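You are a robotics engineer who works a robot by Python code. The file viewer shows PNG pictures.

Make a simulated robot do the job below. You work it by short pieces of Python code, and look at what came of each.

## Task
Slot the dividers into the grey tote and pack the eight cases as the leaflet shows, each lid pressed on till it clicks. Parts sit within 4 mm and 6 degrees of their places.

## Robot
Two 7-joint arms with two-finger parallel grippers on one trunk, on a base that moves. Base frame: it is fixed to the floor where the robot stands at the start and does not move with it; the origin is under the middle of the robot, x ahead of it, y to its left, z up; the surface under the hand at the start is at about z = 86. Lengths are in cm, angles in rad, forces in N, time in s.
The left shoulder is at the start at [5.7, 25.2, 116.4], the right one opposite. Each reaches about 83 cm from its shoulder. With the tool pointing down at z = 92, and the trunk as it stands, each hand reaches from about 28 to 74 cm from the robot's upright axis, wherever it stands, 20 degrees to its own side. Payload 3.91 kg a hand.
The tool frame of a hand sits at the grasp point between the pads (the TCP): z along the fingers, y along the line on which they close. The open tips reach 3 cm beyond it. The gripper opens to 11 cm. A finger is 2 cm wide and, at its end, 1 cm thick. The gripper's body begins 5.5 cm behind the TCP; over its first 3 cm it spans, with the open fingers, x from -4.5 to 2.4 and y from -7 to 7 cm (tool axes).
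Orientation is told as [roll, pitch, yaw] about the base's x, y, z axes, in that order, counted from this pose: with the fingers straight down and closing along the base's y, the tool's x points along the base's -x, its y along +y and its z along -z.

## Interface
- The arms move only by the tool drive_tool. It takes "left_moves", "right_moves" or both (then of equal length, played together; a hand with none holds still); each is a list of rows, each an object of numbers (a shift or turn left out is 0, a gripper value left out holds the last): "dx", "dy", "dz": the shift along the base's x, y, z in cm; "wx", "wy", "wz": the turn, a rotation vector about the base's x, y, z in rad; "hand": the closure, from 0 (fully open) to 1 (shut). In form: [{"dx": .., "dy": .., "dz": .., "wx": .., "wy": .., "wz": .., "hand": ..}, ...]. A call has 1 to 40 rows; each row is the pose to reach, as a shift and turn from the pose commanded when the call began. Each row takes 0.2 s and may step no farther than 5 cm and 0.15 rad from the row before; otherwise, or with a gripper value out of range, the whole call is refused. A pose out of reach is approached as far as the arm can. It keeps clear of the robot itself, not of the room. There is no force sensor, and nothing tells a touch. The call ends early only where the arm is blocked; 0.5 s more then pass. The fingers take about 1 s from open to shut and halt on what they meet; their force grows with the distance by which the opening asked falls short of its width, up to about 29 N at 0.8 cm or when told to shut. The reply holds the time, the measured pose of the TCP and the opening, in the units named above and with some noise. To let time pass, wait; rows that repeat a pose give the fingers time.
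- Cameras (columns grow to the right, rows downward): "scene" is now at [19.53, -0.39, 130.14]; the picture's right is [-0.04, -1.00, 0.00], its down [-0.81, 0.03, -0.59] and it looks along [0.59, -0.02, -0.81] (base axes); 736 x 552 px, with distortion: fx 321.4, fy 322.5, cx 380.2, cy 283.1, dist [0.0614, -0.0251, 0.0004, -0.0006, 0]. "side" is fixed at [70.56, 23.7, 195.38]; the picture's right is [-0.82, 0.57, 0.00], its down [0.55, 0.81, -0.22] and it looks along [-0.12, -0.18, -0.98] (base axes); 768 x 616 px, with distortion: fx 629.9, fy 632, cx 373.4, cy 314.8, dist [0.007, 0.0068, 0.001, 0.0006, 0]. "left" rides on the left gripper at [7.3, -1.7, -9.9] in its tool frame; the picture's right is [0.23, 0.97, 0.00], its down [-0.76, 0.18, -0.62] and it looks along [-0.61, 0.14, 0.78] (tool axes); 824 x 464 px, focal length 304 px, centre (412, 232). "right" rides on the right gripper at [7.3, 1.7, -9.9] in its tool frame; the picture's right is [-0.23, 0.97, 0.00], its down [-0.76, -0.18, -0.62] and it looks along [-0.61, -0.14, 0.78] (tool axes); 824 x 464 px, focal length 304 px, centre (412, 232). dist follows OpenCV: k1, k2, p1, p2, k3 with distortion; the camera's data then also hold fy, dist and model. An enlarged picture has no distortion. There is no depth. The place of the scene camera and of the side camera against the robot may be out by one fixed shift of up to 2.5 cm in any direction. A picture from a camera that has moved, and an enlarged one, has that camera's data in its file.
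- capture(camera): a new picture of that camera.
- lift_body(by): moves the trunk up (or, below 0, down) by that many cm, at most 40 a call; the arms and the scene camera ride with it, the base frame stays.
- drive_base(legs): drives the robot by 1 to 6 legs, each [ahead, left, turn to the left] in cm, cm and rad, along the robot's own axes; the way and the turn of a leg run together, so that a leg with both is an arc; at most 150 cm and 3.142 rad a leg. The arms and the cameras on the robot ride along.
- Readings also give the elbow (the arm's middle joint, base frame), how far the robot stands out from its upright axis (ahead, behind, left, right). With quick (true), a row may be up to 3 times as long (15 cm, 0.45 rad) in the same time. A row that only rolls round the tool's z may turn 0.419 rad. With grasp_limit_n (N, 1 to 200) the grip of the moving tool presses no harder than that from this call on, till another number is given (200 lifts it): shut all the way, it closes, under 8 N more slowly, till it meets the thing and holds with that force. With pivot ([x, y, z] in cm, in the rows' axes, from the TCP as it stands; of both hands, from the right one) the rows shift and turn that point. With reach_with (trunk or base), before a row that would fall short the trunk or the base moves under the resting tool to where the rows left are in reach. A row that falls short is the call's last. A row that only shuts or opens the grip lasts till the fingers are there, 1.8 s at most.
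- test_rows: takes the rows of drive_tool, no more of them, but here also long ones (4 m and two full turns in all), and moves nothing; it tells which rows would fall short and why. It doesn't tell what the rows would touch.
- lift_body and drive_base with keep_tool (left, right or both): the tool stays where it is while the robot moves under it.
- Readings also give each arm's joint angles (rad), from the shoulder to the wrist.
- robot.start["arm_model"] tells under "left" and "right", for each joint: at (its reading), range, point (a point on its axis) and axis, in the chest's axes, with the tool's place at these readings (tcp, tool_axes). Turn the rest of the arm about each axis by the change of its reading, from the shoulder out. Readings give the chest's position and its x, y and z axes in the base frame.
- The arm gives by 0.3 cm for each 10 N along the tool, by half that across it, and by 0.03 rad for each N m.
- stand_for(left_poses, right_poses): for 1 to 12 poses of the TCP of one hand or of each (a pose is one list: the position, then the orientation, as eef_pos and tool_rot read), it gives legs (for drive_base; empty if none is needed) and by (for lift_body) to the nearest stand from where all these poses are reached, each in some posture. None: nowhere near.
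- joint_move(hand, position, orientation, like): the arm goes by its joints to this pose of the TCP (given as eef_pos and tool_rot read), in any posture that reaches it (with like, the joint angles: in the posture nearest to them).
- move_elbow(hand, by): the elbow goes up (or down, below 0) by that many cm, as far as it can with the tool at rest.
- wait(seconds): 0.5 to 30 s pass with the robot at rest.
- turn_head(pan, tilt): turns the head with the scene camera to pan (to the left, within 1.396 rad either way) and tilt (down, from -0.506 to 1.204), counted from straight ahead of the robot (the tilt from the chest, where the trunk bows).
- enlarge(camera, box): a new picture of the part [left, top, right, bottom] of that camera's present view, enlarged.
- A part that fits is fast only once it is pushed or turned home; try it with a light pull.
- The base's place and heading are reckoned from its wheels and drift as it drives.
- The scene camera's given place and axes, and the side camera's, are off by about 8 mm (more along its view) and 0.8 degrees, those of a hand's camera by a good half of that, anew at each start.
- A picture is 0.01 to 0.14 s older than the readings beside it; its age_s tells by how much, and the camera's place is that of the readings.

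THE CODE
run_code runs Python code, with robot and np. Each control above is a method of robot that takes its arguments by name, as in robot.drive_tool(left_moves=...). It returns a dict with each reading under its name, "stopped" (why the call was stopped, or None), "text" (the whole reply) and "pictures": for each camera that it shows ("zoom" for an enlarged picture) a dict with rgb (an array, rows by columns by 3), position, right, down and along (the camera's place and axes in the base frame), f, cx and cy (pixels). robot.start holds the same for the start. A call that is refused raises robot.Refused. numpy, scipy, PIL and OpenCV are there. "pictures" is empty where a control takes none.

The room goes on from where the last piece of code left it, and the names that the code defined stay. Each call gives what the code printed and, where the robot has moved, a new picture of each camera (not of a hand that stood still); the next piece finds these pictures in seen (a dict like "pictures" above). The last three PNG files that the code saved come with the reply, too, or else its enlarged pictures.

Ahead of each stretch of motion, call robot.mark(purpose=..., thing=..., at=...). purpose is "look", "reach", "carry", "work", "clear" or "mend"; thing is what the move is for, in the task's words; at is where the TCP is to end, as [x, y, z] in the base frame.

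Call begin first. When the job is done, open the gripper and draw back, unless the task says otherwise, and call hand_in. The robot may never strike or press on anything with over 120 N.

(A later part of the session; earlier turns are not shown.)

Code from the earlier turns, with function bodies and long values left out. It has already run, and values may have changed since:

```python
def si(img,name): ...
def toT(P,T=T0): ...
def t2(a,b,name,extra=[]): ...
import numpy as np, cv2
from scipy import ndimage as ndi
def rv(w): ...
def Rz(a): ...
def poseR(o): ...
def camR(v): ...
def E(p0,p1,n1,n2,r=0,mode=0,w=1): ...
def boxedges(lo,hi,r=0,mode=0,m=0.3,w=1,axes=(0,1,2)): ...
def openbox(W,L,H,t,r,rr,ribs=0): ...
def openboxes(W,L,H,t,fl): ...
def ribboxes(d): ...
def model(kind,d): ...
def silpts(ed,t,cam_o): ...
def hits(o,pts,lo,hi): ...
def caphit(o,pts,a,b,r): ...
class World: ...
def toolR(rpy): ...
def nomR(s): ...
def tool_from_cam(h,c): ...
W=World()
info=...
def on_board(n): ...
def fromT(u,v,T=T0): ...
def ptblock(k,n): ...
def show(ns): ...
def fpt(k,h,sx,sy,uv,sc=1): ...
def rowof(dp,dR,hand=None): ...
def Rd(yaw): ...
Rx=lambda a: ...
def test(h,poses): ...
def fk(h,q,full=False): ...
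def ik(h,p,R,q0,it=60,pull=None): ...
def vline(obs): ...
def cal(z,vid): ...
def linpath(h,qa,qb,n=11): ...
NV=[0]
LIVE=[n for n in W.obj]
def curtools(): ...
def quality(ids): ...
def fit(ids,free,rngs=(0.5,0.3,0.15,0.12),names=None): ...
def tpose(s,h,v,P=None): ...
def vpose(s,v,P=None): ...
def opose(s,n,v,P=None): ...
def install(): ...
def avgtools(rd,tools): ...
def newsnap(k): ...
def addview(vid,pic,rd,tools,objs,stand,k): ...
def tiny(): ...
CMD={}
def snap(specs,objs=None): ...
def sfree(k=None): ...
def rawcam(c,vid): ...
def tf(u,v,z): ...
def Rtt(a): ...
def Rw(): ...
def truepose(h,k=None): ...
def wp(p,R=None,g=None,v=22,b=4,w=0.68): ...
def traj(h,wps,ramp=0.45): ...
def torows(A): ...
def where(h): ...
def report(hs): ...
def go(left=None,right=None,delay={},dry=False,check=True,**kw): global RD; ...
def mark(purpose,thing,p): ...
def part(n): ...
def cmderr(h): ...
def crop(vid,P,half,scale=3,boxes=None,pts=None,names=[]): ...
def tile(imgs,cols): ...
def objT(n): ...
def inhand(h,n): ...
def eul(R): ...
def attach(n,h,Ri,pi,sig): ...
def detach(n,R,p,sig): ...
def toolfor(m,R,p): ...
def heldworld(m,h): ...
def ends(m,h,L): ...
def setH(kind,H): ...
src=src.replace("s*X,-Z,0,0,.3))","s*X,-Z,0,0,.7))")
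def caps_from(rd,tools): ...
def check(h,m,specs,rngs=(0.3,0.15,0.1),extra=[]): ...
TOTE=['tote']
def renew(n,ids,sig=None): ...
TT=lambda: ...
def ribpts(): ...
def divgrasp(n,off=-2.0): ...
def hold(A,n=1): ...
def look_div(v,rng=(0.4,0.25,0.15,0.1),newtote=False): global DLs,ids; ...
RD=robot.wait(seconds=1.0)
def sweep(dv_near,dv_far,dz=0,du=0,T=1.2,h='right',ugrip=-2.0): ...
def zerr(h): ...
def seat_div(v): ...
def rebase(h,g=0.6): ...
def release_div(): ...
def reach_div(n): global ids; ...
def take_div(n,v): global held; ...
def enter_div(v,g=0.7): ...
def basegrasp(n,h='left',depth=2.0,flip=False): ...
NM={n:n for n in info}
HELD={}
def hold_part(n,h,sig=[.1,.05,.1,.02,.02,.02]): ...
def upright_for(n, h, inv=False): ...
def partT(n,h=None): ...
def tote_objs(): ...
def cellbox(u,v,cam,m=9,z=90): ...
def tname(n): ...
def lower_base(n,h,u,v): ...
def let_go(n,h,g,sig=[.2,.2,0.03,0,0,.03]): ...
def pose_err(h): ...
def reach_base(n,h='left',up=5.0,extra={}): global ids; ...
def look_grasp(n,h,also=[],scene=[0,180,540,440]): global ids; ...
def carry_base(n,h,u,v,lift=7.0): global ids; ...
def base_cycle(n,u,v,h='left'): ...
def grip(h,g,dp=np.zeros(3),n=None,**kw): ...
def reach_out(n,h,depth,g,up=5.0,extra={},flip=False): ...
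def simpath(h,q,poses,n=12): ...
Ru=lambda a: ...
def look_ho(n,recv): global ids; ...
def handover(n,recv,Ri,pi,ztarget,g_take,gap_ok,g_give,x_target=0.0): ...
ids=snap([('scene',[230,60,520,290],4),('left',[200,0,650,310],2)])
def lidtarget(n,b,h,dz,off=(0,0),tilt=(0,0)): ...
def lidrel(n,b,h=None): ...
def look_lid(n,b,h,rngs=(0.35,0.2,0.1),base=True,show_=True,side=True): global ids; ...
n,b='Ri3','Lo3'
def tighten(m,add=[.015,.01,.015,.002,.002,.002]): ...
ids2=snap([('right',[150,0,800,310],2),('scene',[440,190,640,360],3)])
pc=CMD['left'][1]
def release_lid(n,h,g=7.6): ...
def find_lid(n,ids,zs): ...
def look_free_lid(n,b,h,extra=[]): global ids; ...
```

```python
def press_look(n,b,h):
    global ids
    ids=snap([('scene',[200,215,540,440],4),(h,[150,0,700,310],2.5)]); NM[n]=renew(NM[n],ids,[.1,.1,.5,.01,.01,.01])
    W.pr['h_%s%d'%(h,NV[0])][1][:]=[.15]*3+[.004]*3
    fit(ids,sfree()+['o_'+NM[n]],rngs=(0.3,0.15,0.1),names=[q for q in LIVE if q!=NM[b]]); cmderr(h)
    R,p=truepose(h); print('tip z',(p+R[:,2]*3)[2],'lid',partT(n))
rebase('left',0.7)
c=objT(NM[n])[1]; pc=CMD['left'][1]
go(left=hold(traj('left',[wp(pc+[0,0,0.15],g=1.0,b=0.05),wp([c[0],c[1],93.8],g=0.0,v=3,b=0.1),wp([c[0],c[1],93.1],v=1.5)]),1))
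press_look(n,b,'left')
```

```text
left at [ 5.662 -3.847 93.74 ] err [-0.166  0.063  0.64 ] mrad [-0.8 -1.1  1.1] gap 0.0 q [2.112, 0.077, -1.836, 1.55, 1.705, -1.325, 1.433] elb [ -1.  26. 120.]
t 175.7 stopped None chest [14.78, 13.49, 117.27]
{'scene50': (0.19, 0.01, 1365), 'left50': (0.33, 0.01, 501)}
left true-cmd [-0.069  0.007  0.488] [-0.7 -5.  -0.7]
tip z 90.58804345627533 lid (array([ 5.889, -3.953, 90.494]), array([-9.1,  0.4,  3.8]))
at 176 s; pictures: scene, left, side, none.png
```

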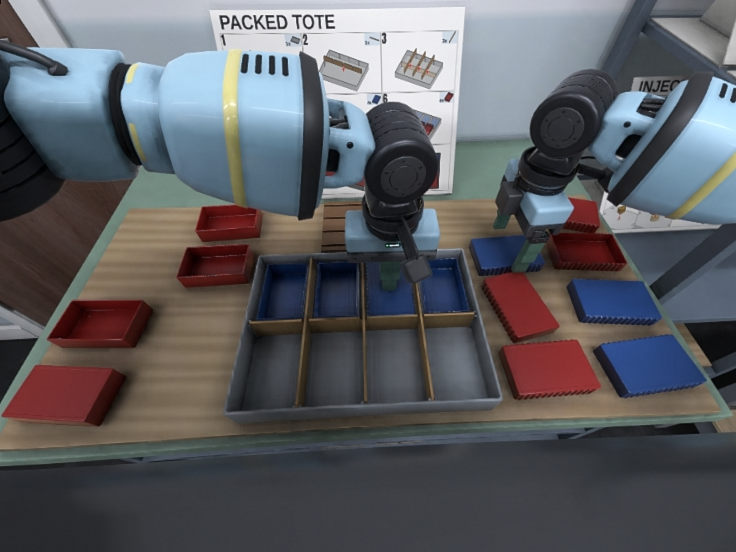

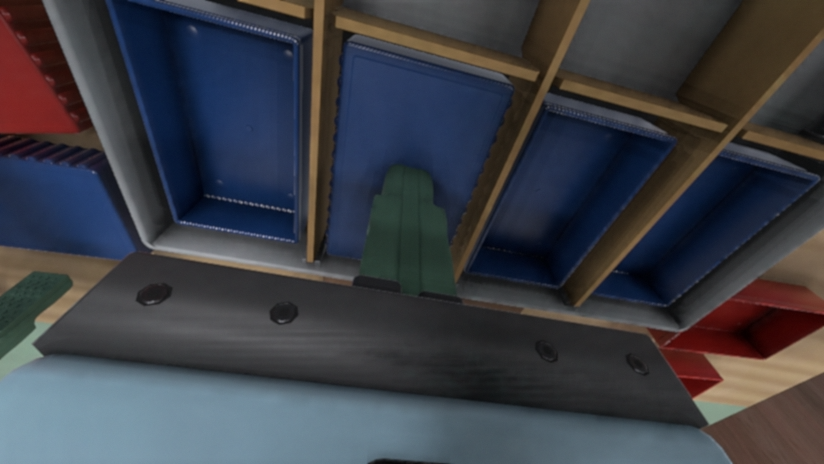

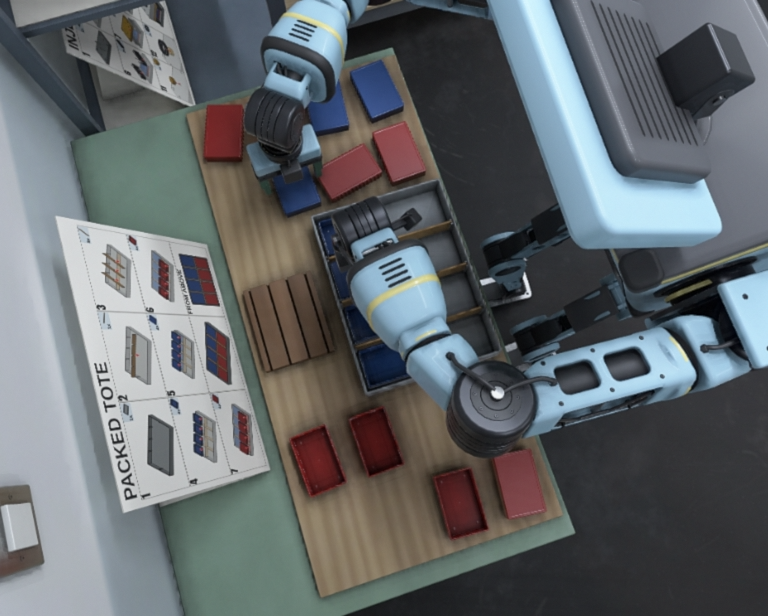

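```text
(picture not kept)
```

```python
pc=CMD['left'][1]
go(left=hold(traj('left',[wp(pc-[0,0,0.7],v=1.5)]),1))
press_look(n,b,'left')
```

```text
left at [ 5.677 -3.863 93.71 ] err [-0.151  0.047  1.31 ] mrad [-3.8 -6.1 -1.9] gap 0.0 q [2.108, 0.077, -1.834, 1.548, 1.7, -1.325, 1.431] elb [ -1.  25. 120.]
t 176.6 stopped None chest [14.71, 13.4, 117.27]
{'scene51': (0.19, 0.01, 1361), 'left51': (0.33, 0.02, 502)}
left true-cmd [-0.057 -0.007  1.16 ] [-3.2 -7.8 -0.6]
tip z 90.56041497718147 lid (array([ 5.907, -3.968, 90.455]), array([-13.5,  -4.7,   6.2]))
at 177 s; pictures: scene, side, none.png
```

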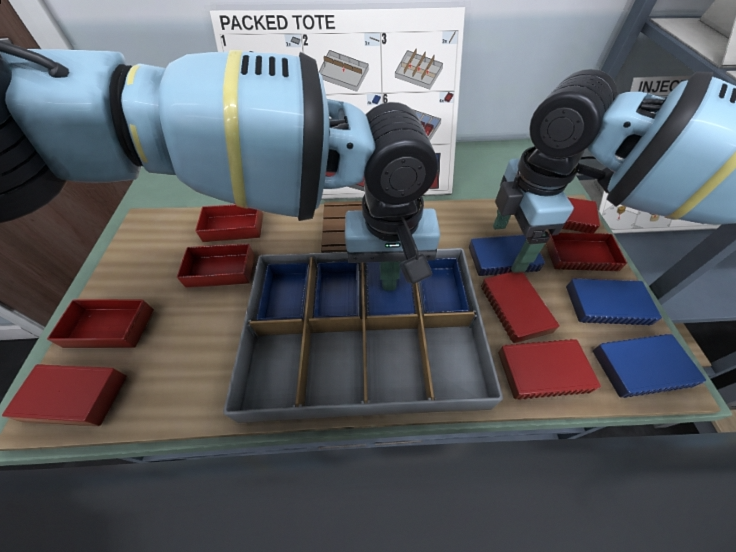

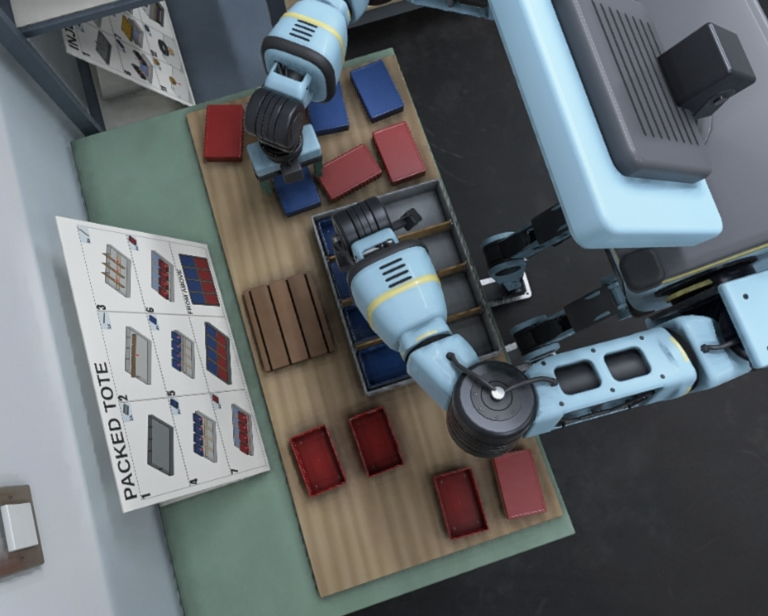

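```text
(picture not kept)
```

```python
LIVE.remove(NM[b]); DONE=[(n,b)]
rebase('right',0.6)
Rg,pg=basegrasp(NM['Lo1'],'left'); pl=CMD['left'][1]; pr=CMD['right'][1]; zt=objT(NM['Ri2'])[1][2]+3
a0=tf(15.2,-24.5,zt); a1=tf(16.9,-24.5,zt)
mark('reach','blue lid',a1)
go(left=[wp(pl+[0,0,1.6],v=4,b=0.3),wp(pl+[0,0,5],v=10,b=2),wp(pg+[0,0,5.2],Rg,1.4,b=2),wp(pg,v=5)],
   right=[wp(a0+[0,0,0.7],v=5,b=0.4),wp(a0-[0,0,0.22],v=2,b=0.05),wp(a1-[0,0,0.22],v=2.5,b=0.05),wp(a1+[0,0,0.8],v=3,b=0.3),wp(tf(14.7,-24.5,zt+0.8),v=5)])
ids=snap([('scene',[0,180,640,440],4),('right',[150,0,800,310],2),('left',[100,0,700,310],2),('side',[300,170,510,400],5)])
NM['Ri2']=renew(NM['Ri2'],ids,[2,2,0,0,0,.2]); W.P['o_'+NM['Ri2']][:2]+=(Rw()@[1.6,0,0])[:2]
NM[n]=renew(NM[n],ids,[.1,.1,.5,.02,.02,.01])
fit(ids,sfree()+['o_'+NM[q] for q in ('Ri2',n)],rngs=(0.6,0.3,0.15,0.1)); cmderr('right'); cmderr('left')
print('lid on',partT(n),W.sd['o_'+NM[n]]); print(inhand('right',NM['Ri2'])[1],eul(inhand('right',NM['Ri2'])[0]),inhand('left',NM['Lo1'])[1])
si(tile([crop(k,tf(5.9,-4,91),7,2.6,names=[NM[n]]) for k in (ids[0],ids[3])],2),'a.png')
```

```text
left at [ 2.382 37.363 91.1  ] err [-0.088 -0.165  0.147] mrad [ 2.  -1.1  6.7] gap 1.43 q [2.131, 1.241, -1.948, 2.016, 1.51, -1.333, -0.845] elb [-21.  56. 117.]
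right at [ 14.835 -24.556  93.   ] err [ 0.135 -0.056 -0.049] mrad [-1.9 -1.5  1.2] gap 8.46 q [1.791, 0.738, -1.422, 1.583, 1.422, -1.593, -0.792] elb [ -8. -45. 112.]
t 181.1 stopped None chest [14.81, 13.22, 117.34]
{'scene52': (0.19, 0.01, 2323), 'right52': (0.47, 0.0, 301), 'left52': (0.39, 0.13, 226), 'side52': (0.42, 0.01, 1341)}
right true-cmd [ 0.11   0.037 -0.089] [-4.1 -0.8  0.4]
left true-cmd [ 0.106 -0.125  0.069] [1.7 0.8 4.3]
lid on (array([ 5.852, -3.96 , 90.732]), array([-5.3, 19.7, -2. ])) [0.025 0.023 0.055 0.013 0.012 0.004]
[-0.143  0.522  3.71 ] [ 0.008 -0.    -1.573] [ 0.114 -0.108  3.917]
at 181 s; pictures: scene, right, left, side, none.png, a.png
```

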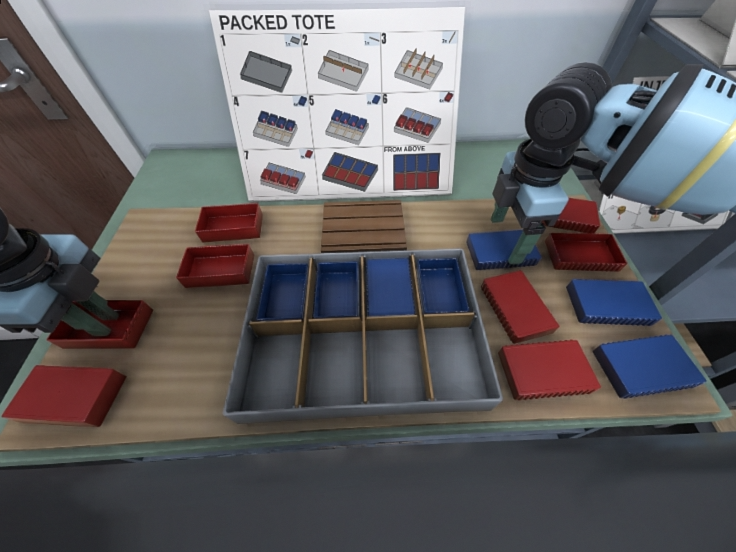

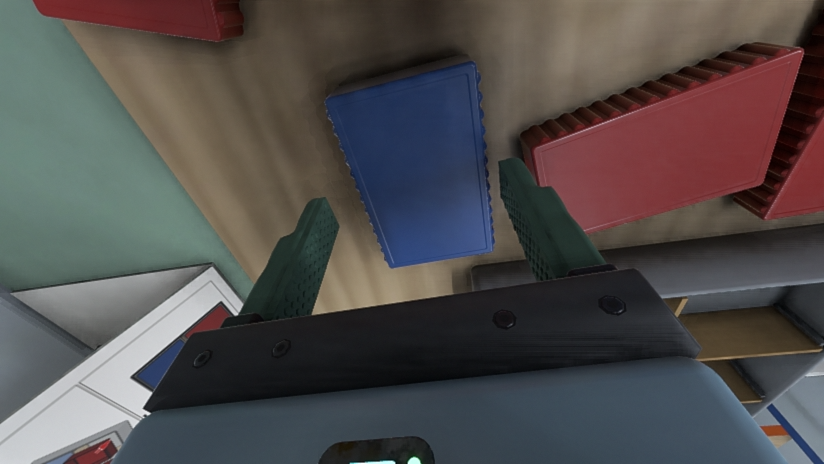

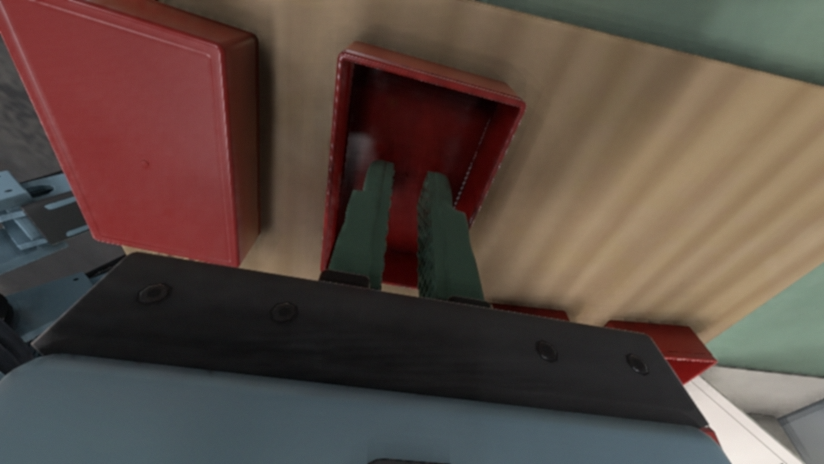

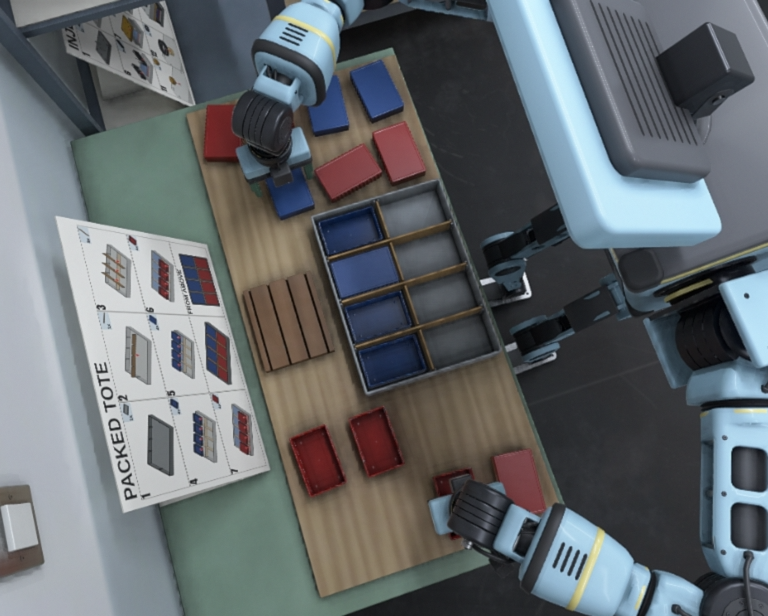

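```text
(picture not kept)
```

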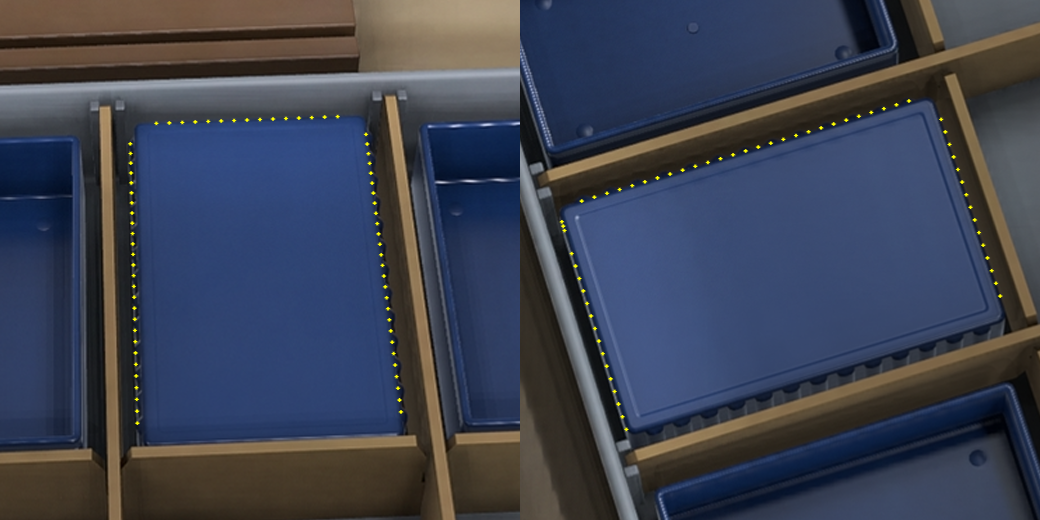

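```python
def rect(vid,u,v,z,hu=6.2,hv=4.4,ppc=50):
    us=u+hu-(np.arange(int(2*hu*ppc))+.5)/ppc; vs=v+hv-(np.arange(int(2*hv*ppc))+.5)/ppc
    U_,V_=np.meshgrid(us,vs,indexing='ij'); T=TT(); c,s=np.cos(T[2]),np.sin(T[2])
    P=np.stack([T[0]+c*U_-s*V_,T[1]+s*U_+c*V_,np.full_like(U_,z)],-1); uv=(W.project(W.views[vid],P)-0.5).astype(np.float32)
    return cv2.remap(W.views[vid]['rgb'],uv[...,0],uv[...,1],cv2.INTER_CUBIC)
def enh(im,s=4,k=12):
    g=im.astype(np.float32).mean(2); return np.repeat(np.clip(128+k*(ndi.gaussian_filter(g,0.8)-ndi.gaussian_filter(g,s)),0,255)[...,None],3,2)
ids6=snap([('scene',[340,240,440,330],6),('side',[320,240,420,310],6)]); fit(ids6,sfree(),rngs=(0.15,0.1),names=tote_objs()+[NM[q] for q in ('Li1','Lo2','Li0')])
si(tile([enh(rect(k,5.9,-4.0,90.55,ppc=40)) for k in ('scene49','left49','left51',ids6[0],ids6[1])],5),'a.png')
```

```text
{'scene53': (0.25, 0.02, 388), 'side53': (0.39, 0.01, 560)}
at 181 s; pictures: none.png, a.png
```

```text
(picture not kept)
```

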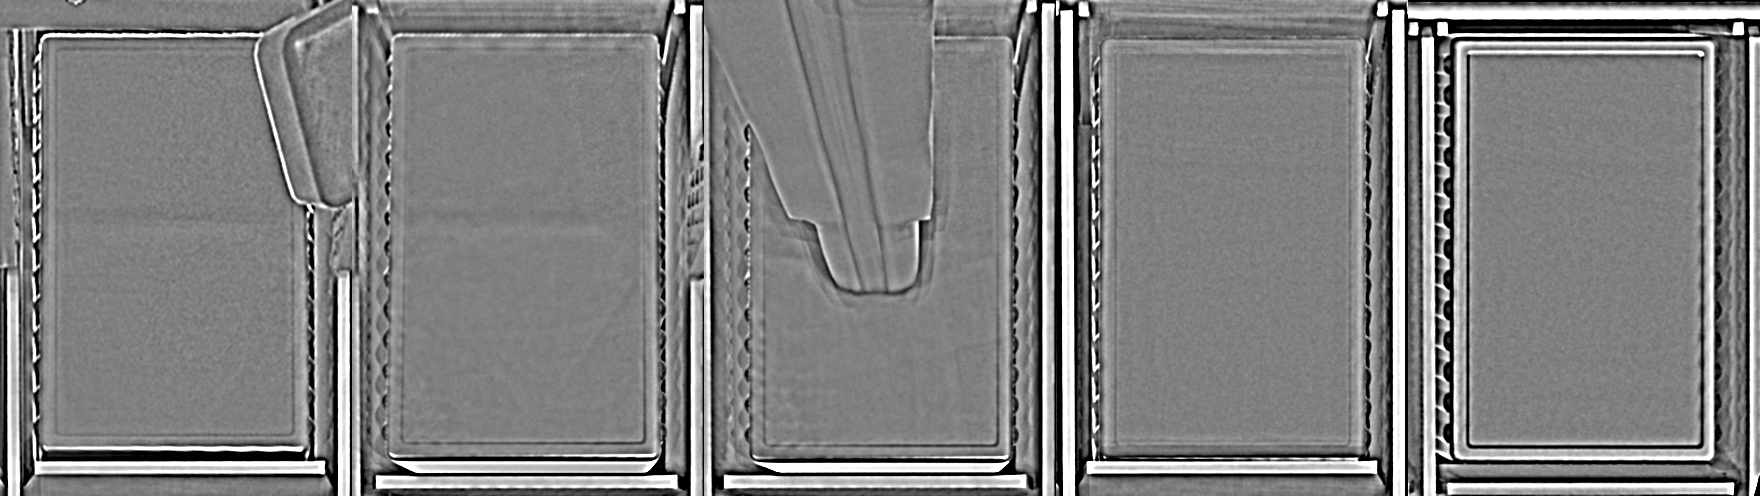

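```python
src=src.replace("""    if kind=='lid': return np.array(openbox(*d[:7])),""","""    if kind=='lid':
        gw,gl=d[7]/2,d[8]/2; gr=[E([q*gw,-gl+.4,0],[q*gw,gl-.4,0],-Z,q*X,0,2,1.2) for q in(-1,1)]+[E([-gw+.4,q*gl,0],[gw-.4,q*gl,0],-Z,q*Y,0,2,1.2) for q in(-1,1)]
        return np.array(openbox(*d[:7])+gr),""")
src=src.replace("ok=(a*b<0)|((e[:,13]==1)&(a<-0.12)&(b<-0.12))","ok=np.where(e[:,13]==2,a<-0.3,(a*b<0)|((e[:,13]==1)&(a<-0.12)&(b<-0.12)))")
src=src.replace("if m['mode'].any(): g=np.where","if (m['mode']==1).any(): g=np.where")
src=src.replace("""            hl=np.where(m['w']<0.35,""","""            hl=np.where(m['mode']==2,m['ppc']*0.3,hl)
            hl=np.where(m['w']<0.35,""").replace("al=np.linspace(-1,1,7)","al=np.linspace(-1,1,15 if s.obj[n]['kind']=='lid' else 7)")
src=src.replace("""            pk=np.zeros_like(g,bool)""","""            if (m['mode']==2).any():
                sg_=float(np.clip(np.median(m['ppc'])*0.035,0.9,2.5))*2; lum=pr.mean(2)
                g2=np.clip(ndi.gaussian_filter1d(lum,sg_,axis=1,order=2,truncate=5)*sg_**2*25,0,None)*(np.abs(ks)[None]<np.maximum(0.2*m['ppc'],3)[:,None])
                g=np.where(m['mode'][:,None]==2,g2,g)
            pk=np.zeros_like(g,bool)""")
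src=src.replace("k[14]=0.3","k[14]=0.2")
install(); W.cache={}
d=W.P['d_lid']; W.par('d_lid',np.r_[d[:7],5.85,9.86],[.2,.2,.4,.1,.03,.02,.05,.1,.1])
keys=[q for q in W.meas if W.obj[q[1]]['kind']=='lid']
for q in keys: W.meas.pop(q)
use=[k for k in W.views if W.views[k]['snap'] in (0,1,2,42,43,44,47,52)]
lids=lambda k:[n_ for n_ in W.views[k]['objs'] if W.obj[n_]['kind']=='lid']
for rng in (0.15,0.1):
    for k in use: W.measure(k,rng=rng,names=lids(k))
    W.solve(['d_lid']+['o_'+n_ for k in use for n_ in lids(k) if False]+sorted({'o_'+n_ for k in use for n_ in lids(k)}),keys=[q for q in W.meas if q[0] in use],it=2)
print(W.P['d_lid'],W.sd['d_lid'])
for k in use:
    r=np.concatenate([W.resid(q)[W.meas[q]['mode']==2] for q in W.meas if q[0]==k and W.obj[q[1]]['kind']=='lid']+[[0]]); print(k,len(r),round(float(np.median(np.abs(r))),2),end='; ')
print()
for kk,ii in ((49,['scene49','left49']),(51,['scene51','left51']),(53,ids6)):
    m=[q for q in W.views[ii[0]]['objs'] if q.startswith('Ri3')][0]
    if kk==49: W.P['o_'+m][2]=90.9
    fit(ii,['o_'+m],rngs=(0.15,0.1),names=[m]); print(kk,toT(objT(m)[1],TT()),W.P['o_'+m][3:5],W.sd['o_'+m])
```

```text
[ 6.544 10.672  2.085  0.011  0.12   0.081  0.108  5.79   9.853] [0.011 0.006 0.005 0.014 0.008 0.011 0.007 0.002 0.003]
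scene0 453 0.28; side0 447 0.62; left0 1 0.0; right0 262 0.39; scene1 437 0.57; right1 278 1.04; left1 1 0.0; side1 415 0.42; scene2 342 0.29; right2 239 0.38; left2 1 0.0; side2 199 0.56; right42 49 1.37; scene42 346 0.52; scene43 40 0.29; right43 1 0.0; left43 372 2.02; side43 1 0.0; scene44 38 0.24; left44 343 1.81; right47 154 0.7; scene47 278 0.44; scene52 392 0.53; right52 153 0.76; left52 1 0.0; side52 143 0.59; 
{'scene49': (0.25, 0.01, 1311), 'left49': (0.41, 0.03, 632)}
49 [ 5.846 -3.933 90.997] [3.162 0.02 ] [0.01  0.007 0.02  0.003 0.009 0.002]
{'scene51': (0.2, 0.01, 1254), 'left51': (0.38, 0.01, 561)}
51 [ 5.869 -4.029 90.591] [-3.139  0.002] [0.009 0.007 0.021 0.004 0.007 0.002]
{'scene53': (0.47, 0.04, 535), 'side53': (0.4, 0.03, 698)}
53 [ 5.844 -4.011 90.597] [3.147 0.037] [0.007 0.006 0.016 0.003 0.006 0.002]
at 181 s; pictures: none, as the robot has not moved
```

```python
src=src.replace("-Z,q*X,0,2,1.2","-Z,q*X,0,2,0.6").replace("-Z,q*Y,0,2,1.2","-Z,q*Y,0,2,0.6"); install(); W.cache={}
W.P['d_lid'][[2,3]]=[2.12,0.12]
def take_lid(n,h='right'):
    global ids
    grip(h,6.1); assert 6.8<RD[h+'_finger_gap']<7.1
    ids=snap([(h,[200,0,650,310],2.5),('scene',[440,180,736,420],3)]); NM[n]=renew(NM[n],ids,[.4,.4,.02,.01,.01,.05])
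    fit(ids,sfree()+['o_'+NM[n]],rngs=(0.4,0.2,0.1)); cmderr(h)
    Ri,pi=inhand(h,NM[n]); print('in hand',eul(Ri),pi)
    hold_part(n,h,[.03,.02,.04,.006,.006,.006]); rebase(h,0.5); return pi
def carry_lid(n,b,h='right',off=(0,0),lift=6.0):
    Rt,pt=lidtarget(n,b,h,0.35,off=off); pc=CMD[h][1]
    mark('carry',tname(n),pt-[0,0,0.7])
    go(**{h:hold(traj(h,[wp(pc+[0,0,lift],v=12,b=2),wp(pt+[0,0,4],Rt,b=1.5),wp(pt+[0,0,1.8],v=4,b=0.3),wp(pt,v=3)]),1)})
    return look_lid(n,b,h,base=False)
n,b='Ri2','Li0'
print(partT(b))
rebase('right',0.8)
Rg,pg=basegrasp(NM[n],'right',0.45); mark('reach',tname(n),pg)
go(right=hold(traj('right',[wp(pg+[0,0,0.9],Rg,v=3,b=0.3),wp(pg,v=2.5)])))
pi=take_lid(n)
if 2.38<pi[2]<2.72: d,a=carry_lid(n,b,off=(-0.03,0.04))
```

```text
(array([ 5.979, 12.09 , 87.499]), array([-0. ,  0. , -2.3]))
right at [ 14.465 -24.363  91.86 ] err [0.208 0.022 0.061] mrad [4.  0.2 1.8] gap 8.46 q [1.768, 0.747, -1.422, 1.599, 1.412, -1.571, -0.785] elb [ -8. -45. 111.]
t 181.9 stopped None chest [14.82, 13.22, 117.33]
right at [ 14.317 -24.428  91.86 ] err [ 0.06  -0.043  0.067] mrad [3.  0.2 1.8] gap 6.92 q [1.768, 0.749, -1.422, 1.604, 1.412, -1.571, -0.782] elb [ -8. -45. 111.]
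t 183.2 stopped None chest [14.81, 13.22, 117.34]
{'right54': (0.29, 0.01, 299), 'scene54': (0.18, 0.0, 1111)}
right true-cmd [0.029 0.046 0.064] [ 2.3 -0.7  0.9]
in hand [-0.002 -0.004 -1.572] [0.05  0.042 2.61 ]
right at [ 6.065 12.049 95.35 ] err [ 0.07  -0.091 -0.08 ] mrad [ 7.8 -2.3  6.6] gap 6.92 q [1.831, -0.129, -1.436, 1.297, 1.374, -1.672, 1.403] elb [ -2. -17. 111.]
t 187.8 stopped None chest [14.74, 13.3, 117.42]
{'scene55': (0.23, 0.02, 1282), 'right55': (0.33, 0.03, 606), 'side55': (0.45, 0.0, 103)}
right true-cmd [ 0.077 -0.051 -0.068] [ 8.4 -2.3  5.2]
in hand [ 0.057  0.005  2.591 -0.003 -0.003 -1.571]
base (array([ 5.979, 12.09 , 87.499]), array([-0. ,  0. , -2.3])) lid rel (array([0.048, 0.032, 0.301]), array([ 7.7, -0.8,  5.7]))
at 188 s; pictures: scene, right, side, none.png, a.png
```

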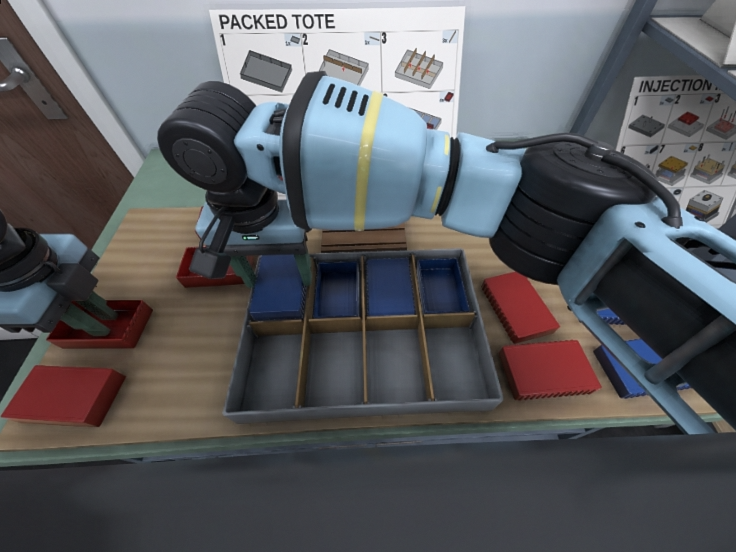

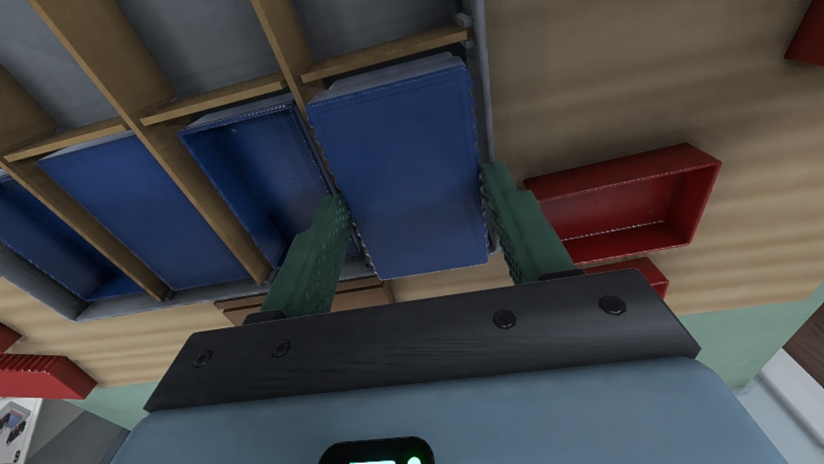

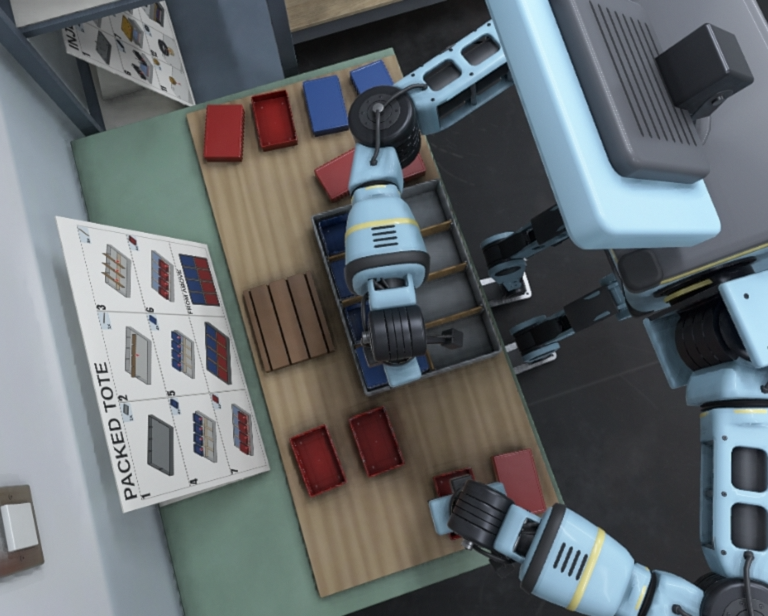

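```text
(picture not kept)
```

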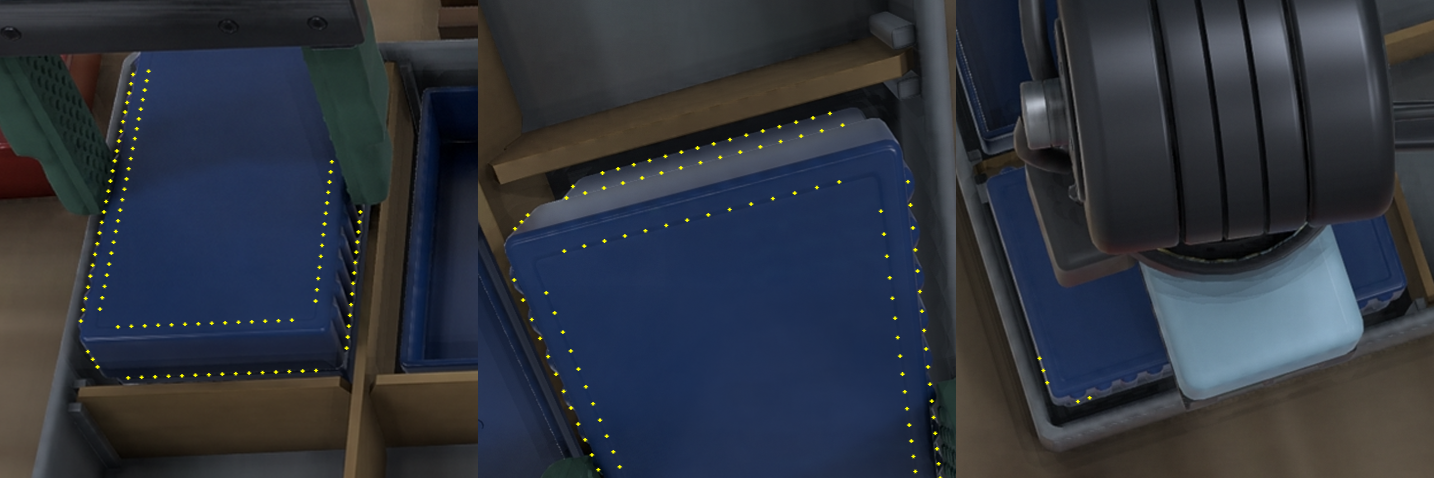

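```python
def put_on(n,b,h,d,want=(0,0),gain=0.55,depth=0.4):
    pc=CMD[h][1]; c=Rw()@[-(d[0]-want[0])*gain,-(d[1]-want[1])*gain,0]; dz=d[2]+depth
    go(**{h:hold(traj(h,[wp(pc+c-[0,0,max(d[2]-0.2,0.02)],v=1,b=0.03),wp(pc+c-[0,0,dz],v=1.2)]),1)})
    d,a=look_lid(n,b,h,base=False,side=False,rngs=(0.25,0.12))
    return d,a,(d[2]<-0.22 and abs(a[0])<30 and abs(a[1])<20)
def lid_top(n,b,h,zs=(90.3,91.5)):
    global ids
    ids=snap([('scene',[200,215,540,440],4),(h,[150,0,700,310],2.5)]); NM[n]=renew(NM[n],ids,[.15,.15,1,.02,.02,.02])
    W.pr['h_%s%d'%(h,NV[0])][1][:]=[.12]*3+[.003]*3
    oth=[q for q in LIVE if q not in (NM[n],NM[b])]
    fit(ids,sfree(),rngs=(0.3,0.12),names=oth)
    find_lid(n,ids,np.arange(zs[0],zs[1],0.1)); fit(ids,sfree()+['o_'+NM[n]],rngs=(0.15,0.1),names=oth+[NM[n]])
    R,p=truepose(h); c,a=partT(n); print(n,'top',c,a,'tip z',(p+R[:,2]*3)[2].round(3),'give',(p-CMD[h][1])[2].round(2)); return c,a,(p+R[:,2]*3)[2]
def finish_lid(n,b,h):
    rebase(h,0.7); release_lid(n,h)
    c,a,tz=lid_top(n,b,h,(90.4,92.3))
    if not (c[2]<91.2 and np.abs(a[:2]).max()<50): return False
    c=objT(NM[n])[1]; pc=CMD[h][1]
    go(**{h:hold(traj(h,[wp(pc+[0,0,0.1],g=1.0,b=0.03),wp([c[0],c[1],94.1],g=0.0,v=3,b=0.1),wp([c[0],c[1],93.57-1.0],v=1.8)]),1)})
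    c,a,tz=lid_top(n,b,h,(90.3,91.1))
    if tz<90.7: LIVE.remove(NM[b]); DONE.append((n,b)); return True
    return False
d,a,ok=put_on(n,b,'right',d,want=(0,0.03))
if ok: print(finish_lid(n,b,'right'))
```

```text
right at [ 5.82  12.029 94.72 ] err [-0.148 -0.109 -0.009] mrad [6.8 0.6 2.6] gap 6.92 q [1.819, -0.129, -1.443, 1.297, 1.367, -1.665, 1.407] elb [ -2. -17. 111.]
t 189.2 stopped None chest [14.74, 13.27, 117.41]
{'scene56': (0.23, 0.03, 1251), 'right56': (0.33, 0.05, 629)}
right true-cmd [-0.004 -0.026 -0.029] [7.5 0.3 2.1]
in hand [ 0.07   0.003  2.595 -0.005 -0.004 -1.572]
base (array([ 5.979, 12.09 , 87.499]), array([-0. ,  0. , -2.3])) lid rel (array([-0.089,  0.05 , -0.365]), array([7.3, 3.7, 3.1]))
right at [ 5.83  12.032 94.69 ] err [-0.136 -0.088 -0.014] mrad [1.6 0.4 1.1] gap 7.67 q [1.819, -0.129, -1.443, 1.295, 1.365, -1.665, 1.407] elb [ -2. -17. 111.]
t 190.0 stopped None chest [14.74, 13.27, 117.42]
{'scene57': (0.24, 0.03, 1181), 'right57': (0.24, 0.06, 500)}
{'scene57': (0.24, 0.03, 1259), 'right57': (0.35, 0.05, 630)}
Ri2 top [ 5.936 12.135 90.876] [  9.1 -34.8  16.5] tip z 91.681 give -0.02
right at [ 6.062 12.059 93.48 ] err [ 0.126 -0.076  0.91 ] mrad [ 2.6 -6.6  0.2] gap 0.0 q [1.798, -0.129, -1.454, 1.292, 1.344, -1.648, 1.403] elb [ -2. -17. 110.]
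t 193.6 stopped None chest [14.71, 13.31, 117.36]
{'scene58': (0.25, 0.04, 1071), 'right58': (0.29, 0.01, 424)}
{'scene58': (0.25, 0.03, 1136), 'right58': (0.36, 0.01, 535)}
Ri2 top [ 5.941 12.126 90.645] [ 19.1 -19.5  14.6] tip z 90.564 give 0.99
True
at 194 s; pictures: scene, right, side, a.png, none.png
```

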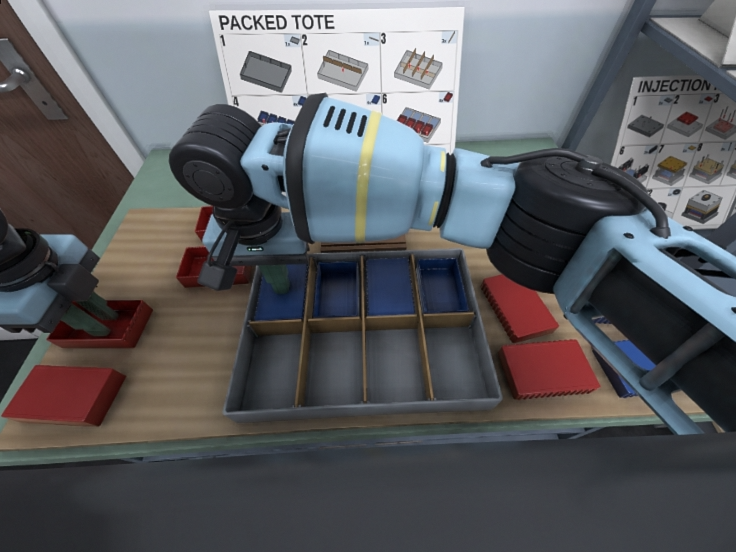

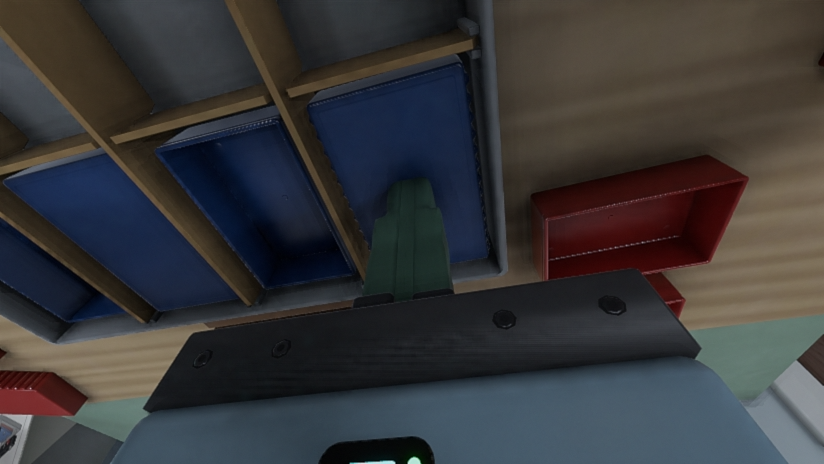

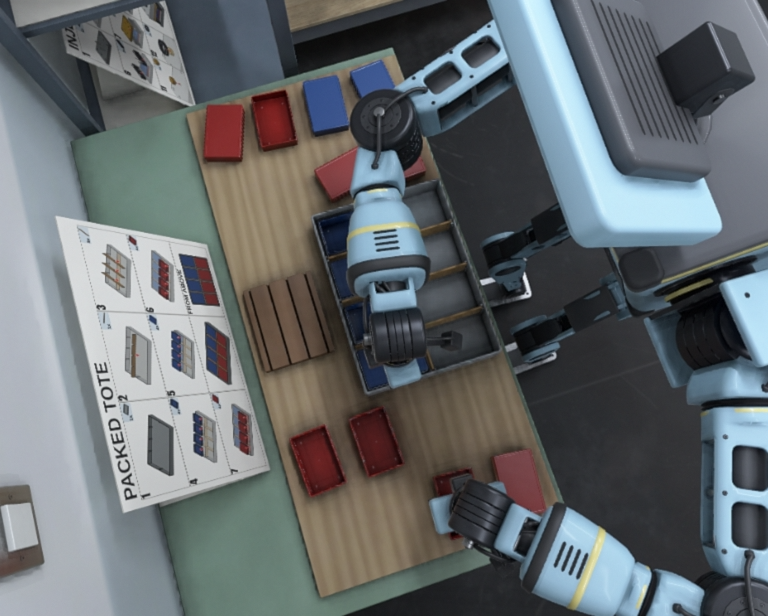

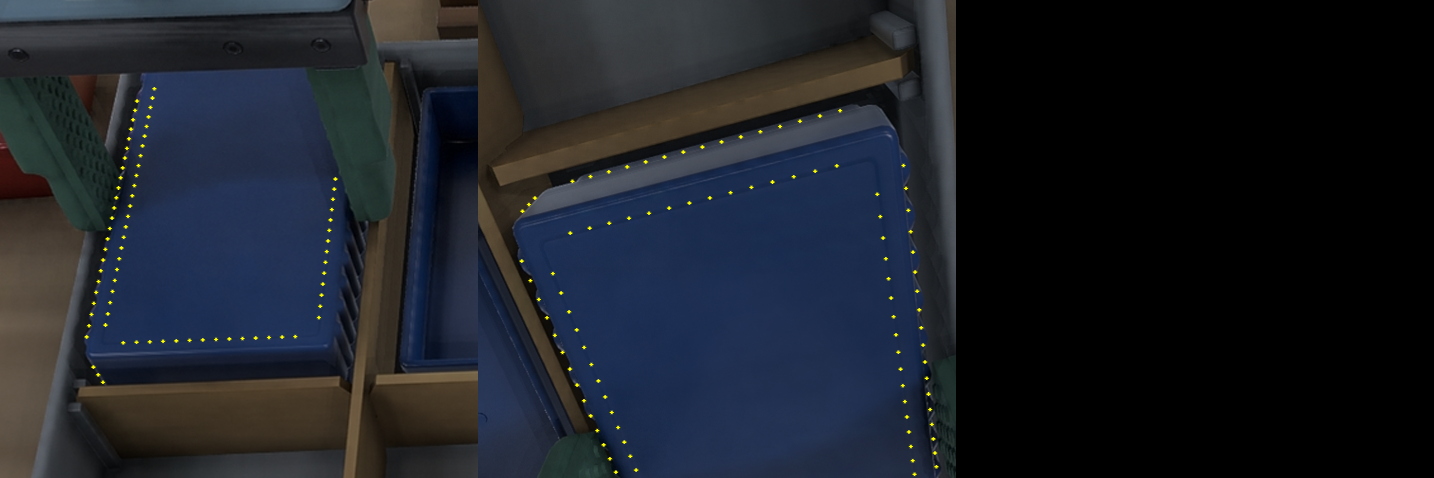

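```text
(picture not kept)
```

```python
def rectpts(c,R,hx,hy,n=30):
    t=np.linspace(-1,1,n); q=np.r_[np.c_[t*hx,np.full(n,hy)],np.c_[t*hx,np.full(n,-hy)],np.c_[np.full(n,hx),t*hy],np.c_[np.full(n,-hx),t*hy]]
    return c[:2]+q@R[:2,:2].T
def room(n,g,skip=()):
    Rg,pg=basegrasp(NM[n],'right',0.5); out={}
    F=np.vstack([rectpts(pg+Rg[:,1]*s*(g/2+0.5),Rg,1.0,0.5) for s in (-1,1)])
    for q in info:
        if q==n or q in skip or NM[q] not in LIVE or W.obj[NM[q]].get('hand'): continue
        R,p=objT(NM[q]); l=np.abs((F-p[:2])@R[:2,:2])-[3.5,5.34]; dd=np.where(l.max(1)>0,np.linalg.norm(np.maximum(l,0),axis=1),l.max(1)).min()
        if dd<2: out[q]=round(float(dd),2)
    return out
for q in ('Ro1','Ro0','Ri0','Ri1','Ro3'): print(q,room(q,8.4))
def reach_lid(n,depth=0.47,g=8.4,h='right',via=[],extra={}):
    Rg,pg=basegrasp(NM[n],h,depth); pc=CMD[h][1]; mark('reach',tname(n),pg)
    go(**{h:hold(traj(h,[wp(pc+[0,0,1.4],v=4,b=0.3),wp(pc+[0,0,4.5],v=10,b=2)]+via+[wp(pg+[0,0,4],Rg,g,b=1.5),wp(pg+[0,0,1.6],v=4,b=0.3),wp(pg,v=3)]),1)},**extra)
def look_reach(n,prev=None,h='right'):
    global ids
    ids=snap([('scene',[200,180,736,440],4),(h,[0,0,800,330],2),('side',[300,170,510,400],5)]); NM[n]=renew(NM[n],ids); fr=sfree()+['o_'+NM[n]]
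    if prev: NM[prev]=renew(NM[prev],ids,[.1,.1,.5,.01,.01,.01]); fr.append('o_'+NM[prev])
    TOTE[0]=renew(TOTE[0],ids,[.1,.1,0,0,0,.005]); o0=W.P['o_'+TOTE[0]].copy(); fr.append('o_'+TOTE[0])
    fit(ids,fr,rngs=(0.35,0.15,0.1)); cmderr(h); print('tote moved',(W.P['o_'+TOTE[0]]-o0)[[0,1,5]])
    if prev: print(prev,'on',partT(prev))
    Ri,pi=inhand(h,NM[n]); print(n,'in hand',eul(Ri),pi); return pi
n,b='Ro1','Lo2'
reach_lid(n); pi=look_reach(n,'Ri2')
si(W.views[ids[1]]['rgb'][:,:900],'a.png')
```

```text
Ro1 {'Ro0': 1.25, 'Ro2': 1.4}
Ro0 {'Ro1': 1.26}
Ri0 {'Ri1': -0.55}
Ri1 {}
Ro3 {'Ro2': 0.77}
right at [  2.977 -37.996  91.69 ] err [ 0.065  0.022 -0.05 ] mrad [ 2.6 -4.2 -5.9] gap 8.38 q [1.71, 1.281, -1.421, 2.0, 1.449, -1.492, -0.759] elb [-21. -56. 114.]
t 198.0 stopped None chest [14.96, 13.31, 117.19]
{'scene59': (0.23, 0.02, 2452), 'right59': (0.35, 0.01, 590), 'side59': (0.35, 0.02, 1471)}
right true-cmd [ 0.054  0.013 -0.045] [ 0.9 -1.9 -5.7]
tote moved [-0.002  0.003 -0.   ]
Ri2 on (array([ 5.906, 12.106, 90.566]), array([14.9, -2.6, 15.2]))
Ro1 in hand [-0.001 -0.002 -1.579] [0.03  0.03  2.485]
at 198 s; pictures: scene, right, side, none.png, a.png
```

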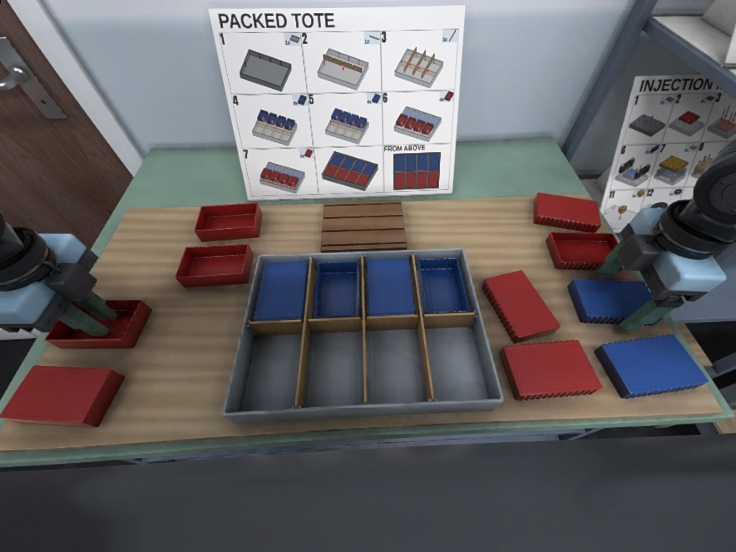

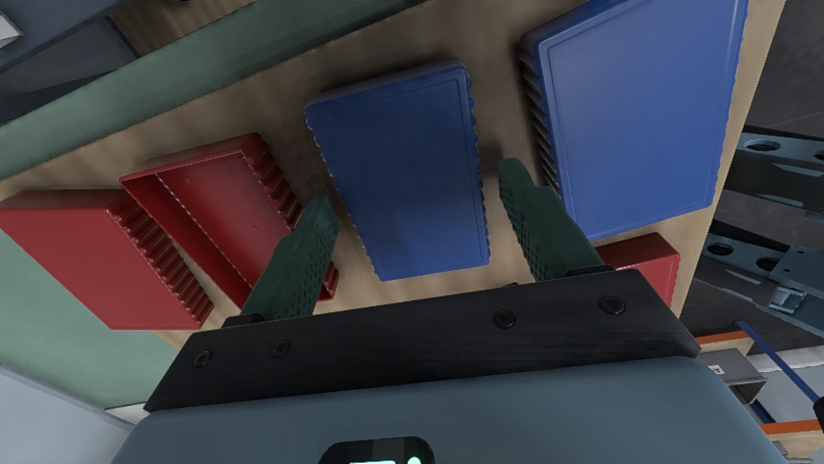

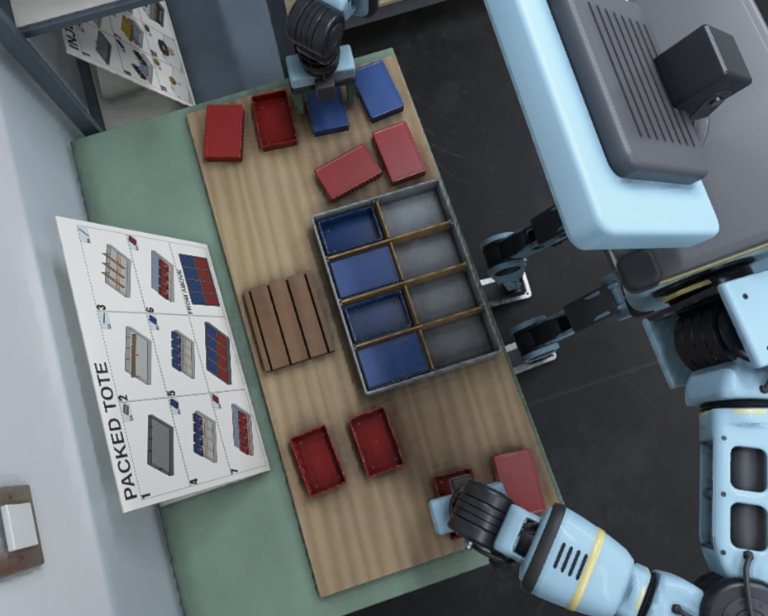

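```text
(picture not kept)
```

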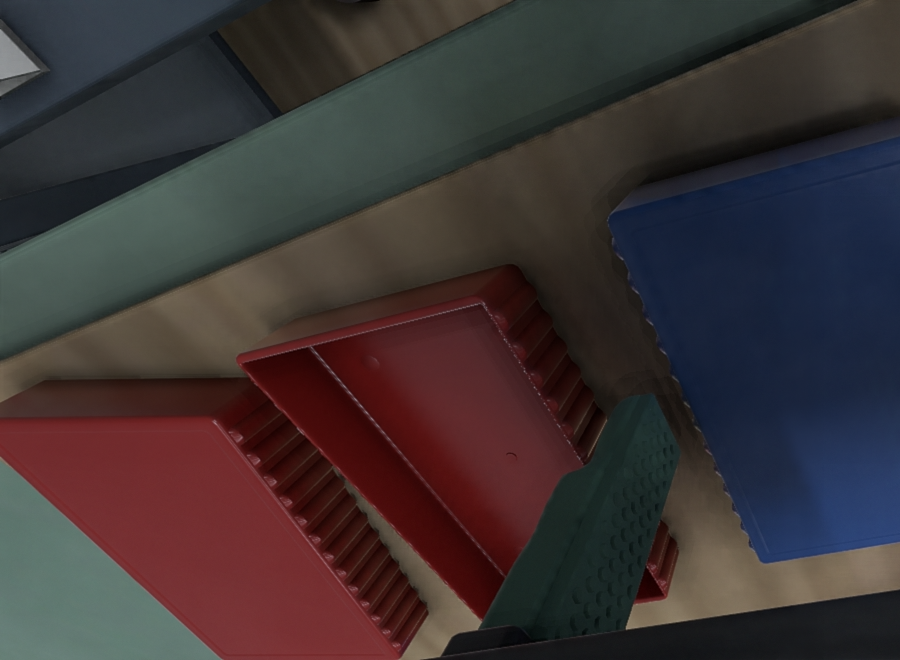

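```python
import inspect
pi=take_lid(n)
if abs(pi[0])<0.5 and abs(pi[1])<0.2:
    d,a=carry_lid(n,b,off=(-0.03,-0.04))
```

```text
right at [  2.983 -38.     91.68 ] err [ 0.055  0.019 -0.054] mrad [ 2.5 -5.2 -5.9] gap 6.94 q [1.71, 1.281, -1.419, 2.0, 1.447, -1.492, -0.761] elb [-21. -56. 114.]
t 199.2 stopped None chest [14.96, 13.31, 117.19]
{'right60': (0.26, 0.05, 354), 'scene60': (0.17, 0.0, 1027)}
right true-cmd [ 0.028  0.02  -0.035] [ 0.2 -5.5 -5.9]
in hand [-0.002 -0.005 -1.579] [0.04  0.033 2.481]
right at [ 5.984  3.996 95.62 ] err [ 0.001 -0.078  0.319] mrad [  6.8 -12.1  -1.5] gap 6.94 q [1.834, 0.117, -1.443, 1.571, 1.405, -1.674, 1.435] elb [ -1. -26. 112.]
t 203.6 stopped None chest [14.77, 13.34, 117.27]
{'scene61': (0.26, 0.02, 1529), 'right61': (0.49, 0.02, 746), 'side61': (0.38, 0.01, 289)}
right true-cmd [0.089 0.13  0.227] [  8.5 -12.   -0.9]
in hand [ 0.052  0.001  2.432  0.007 -0.004 -1.574]
base (array([ 5.977,  4.103, 87.49 ]), array([-0. ,  0. ,  4.1])) lid rel (array([0.121, 0.13 , 0.626]), array([  8.2, -21.2,   2.7]))
at 204 s; pictures: scene, right, side, none.png, a.png
```

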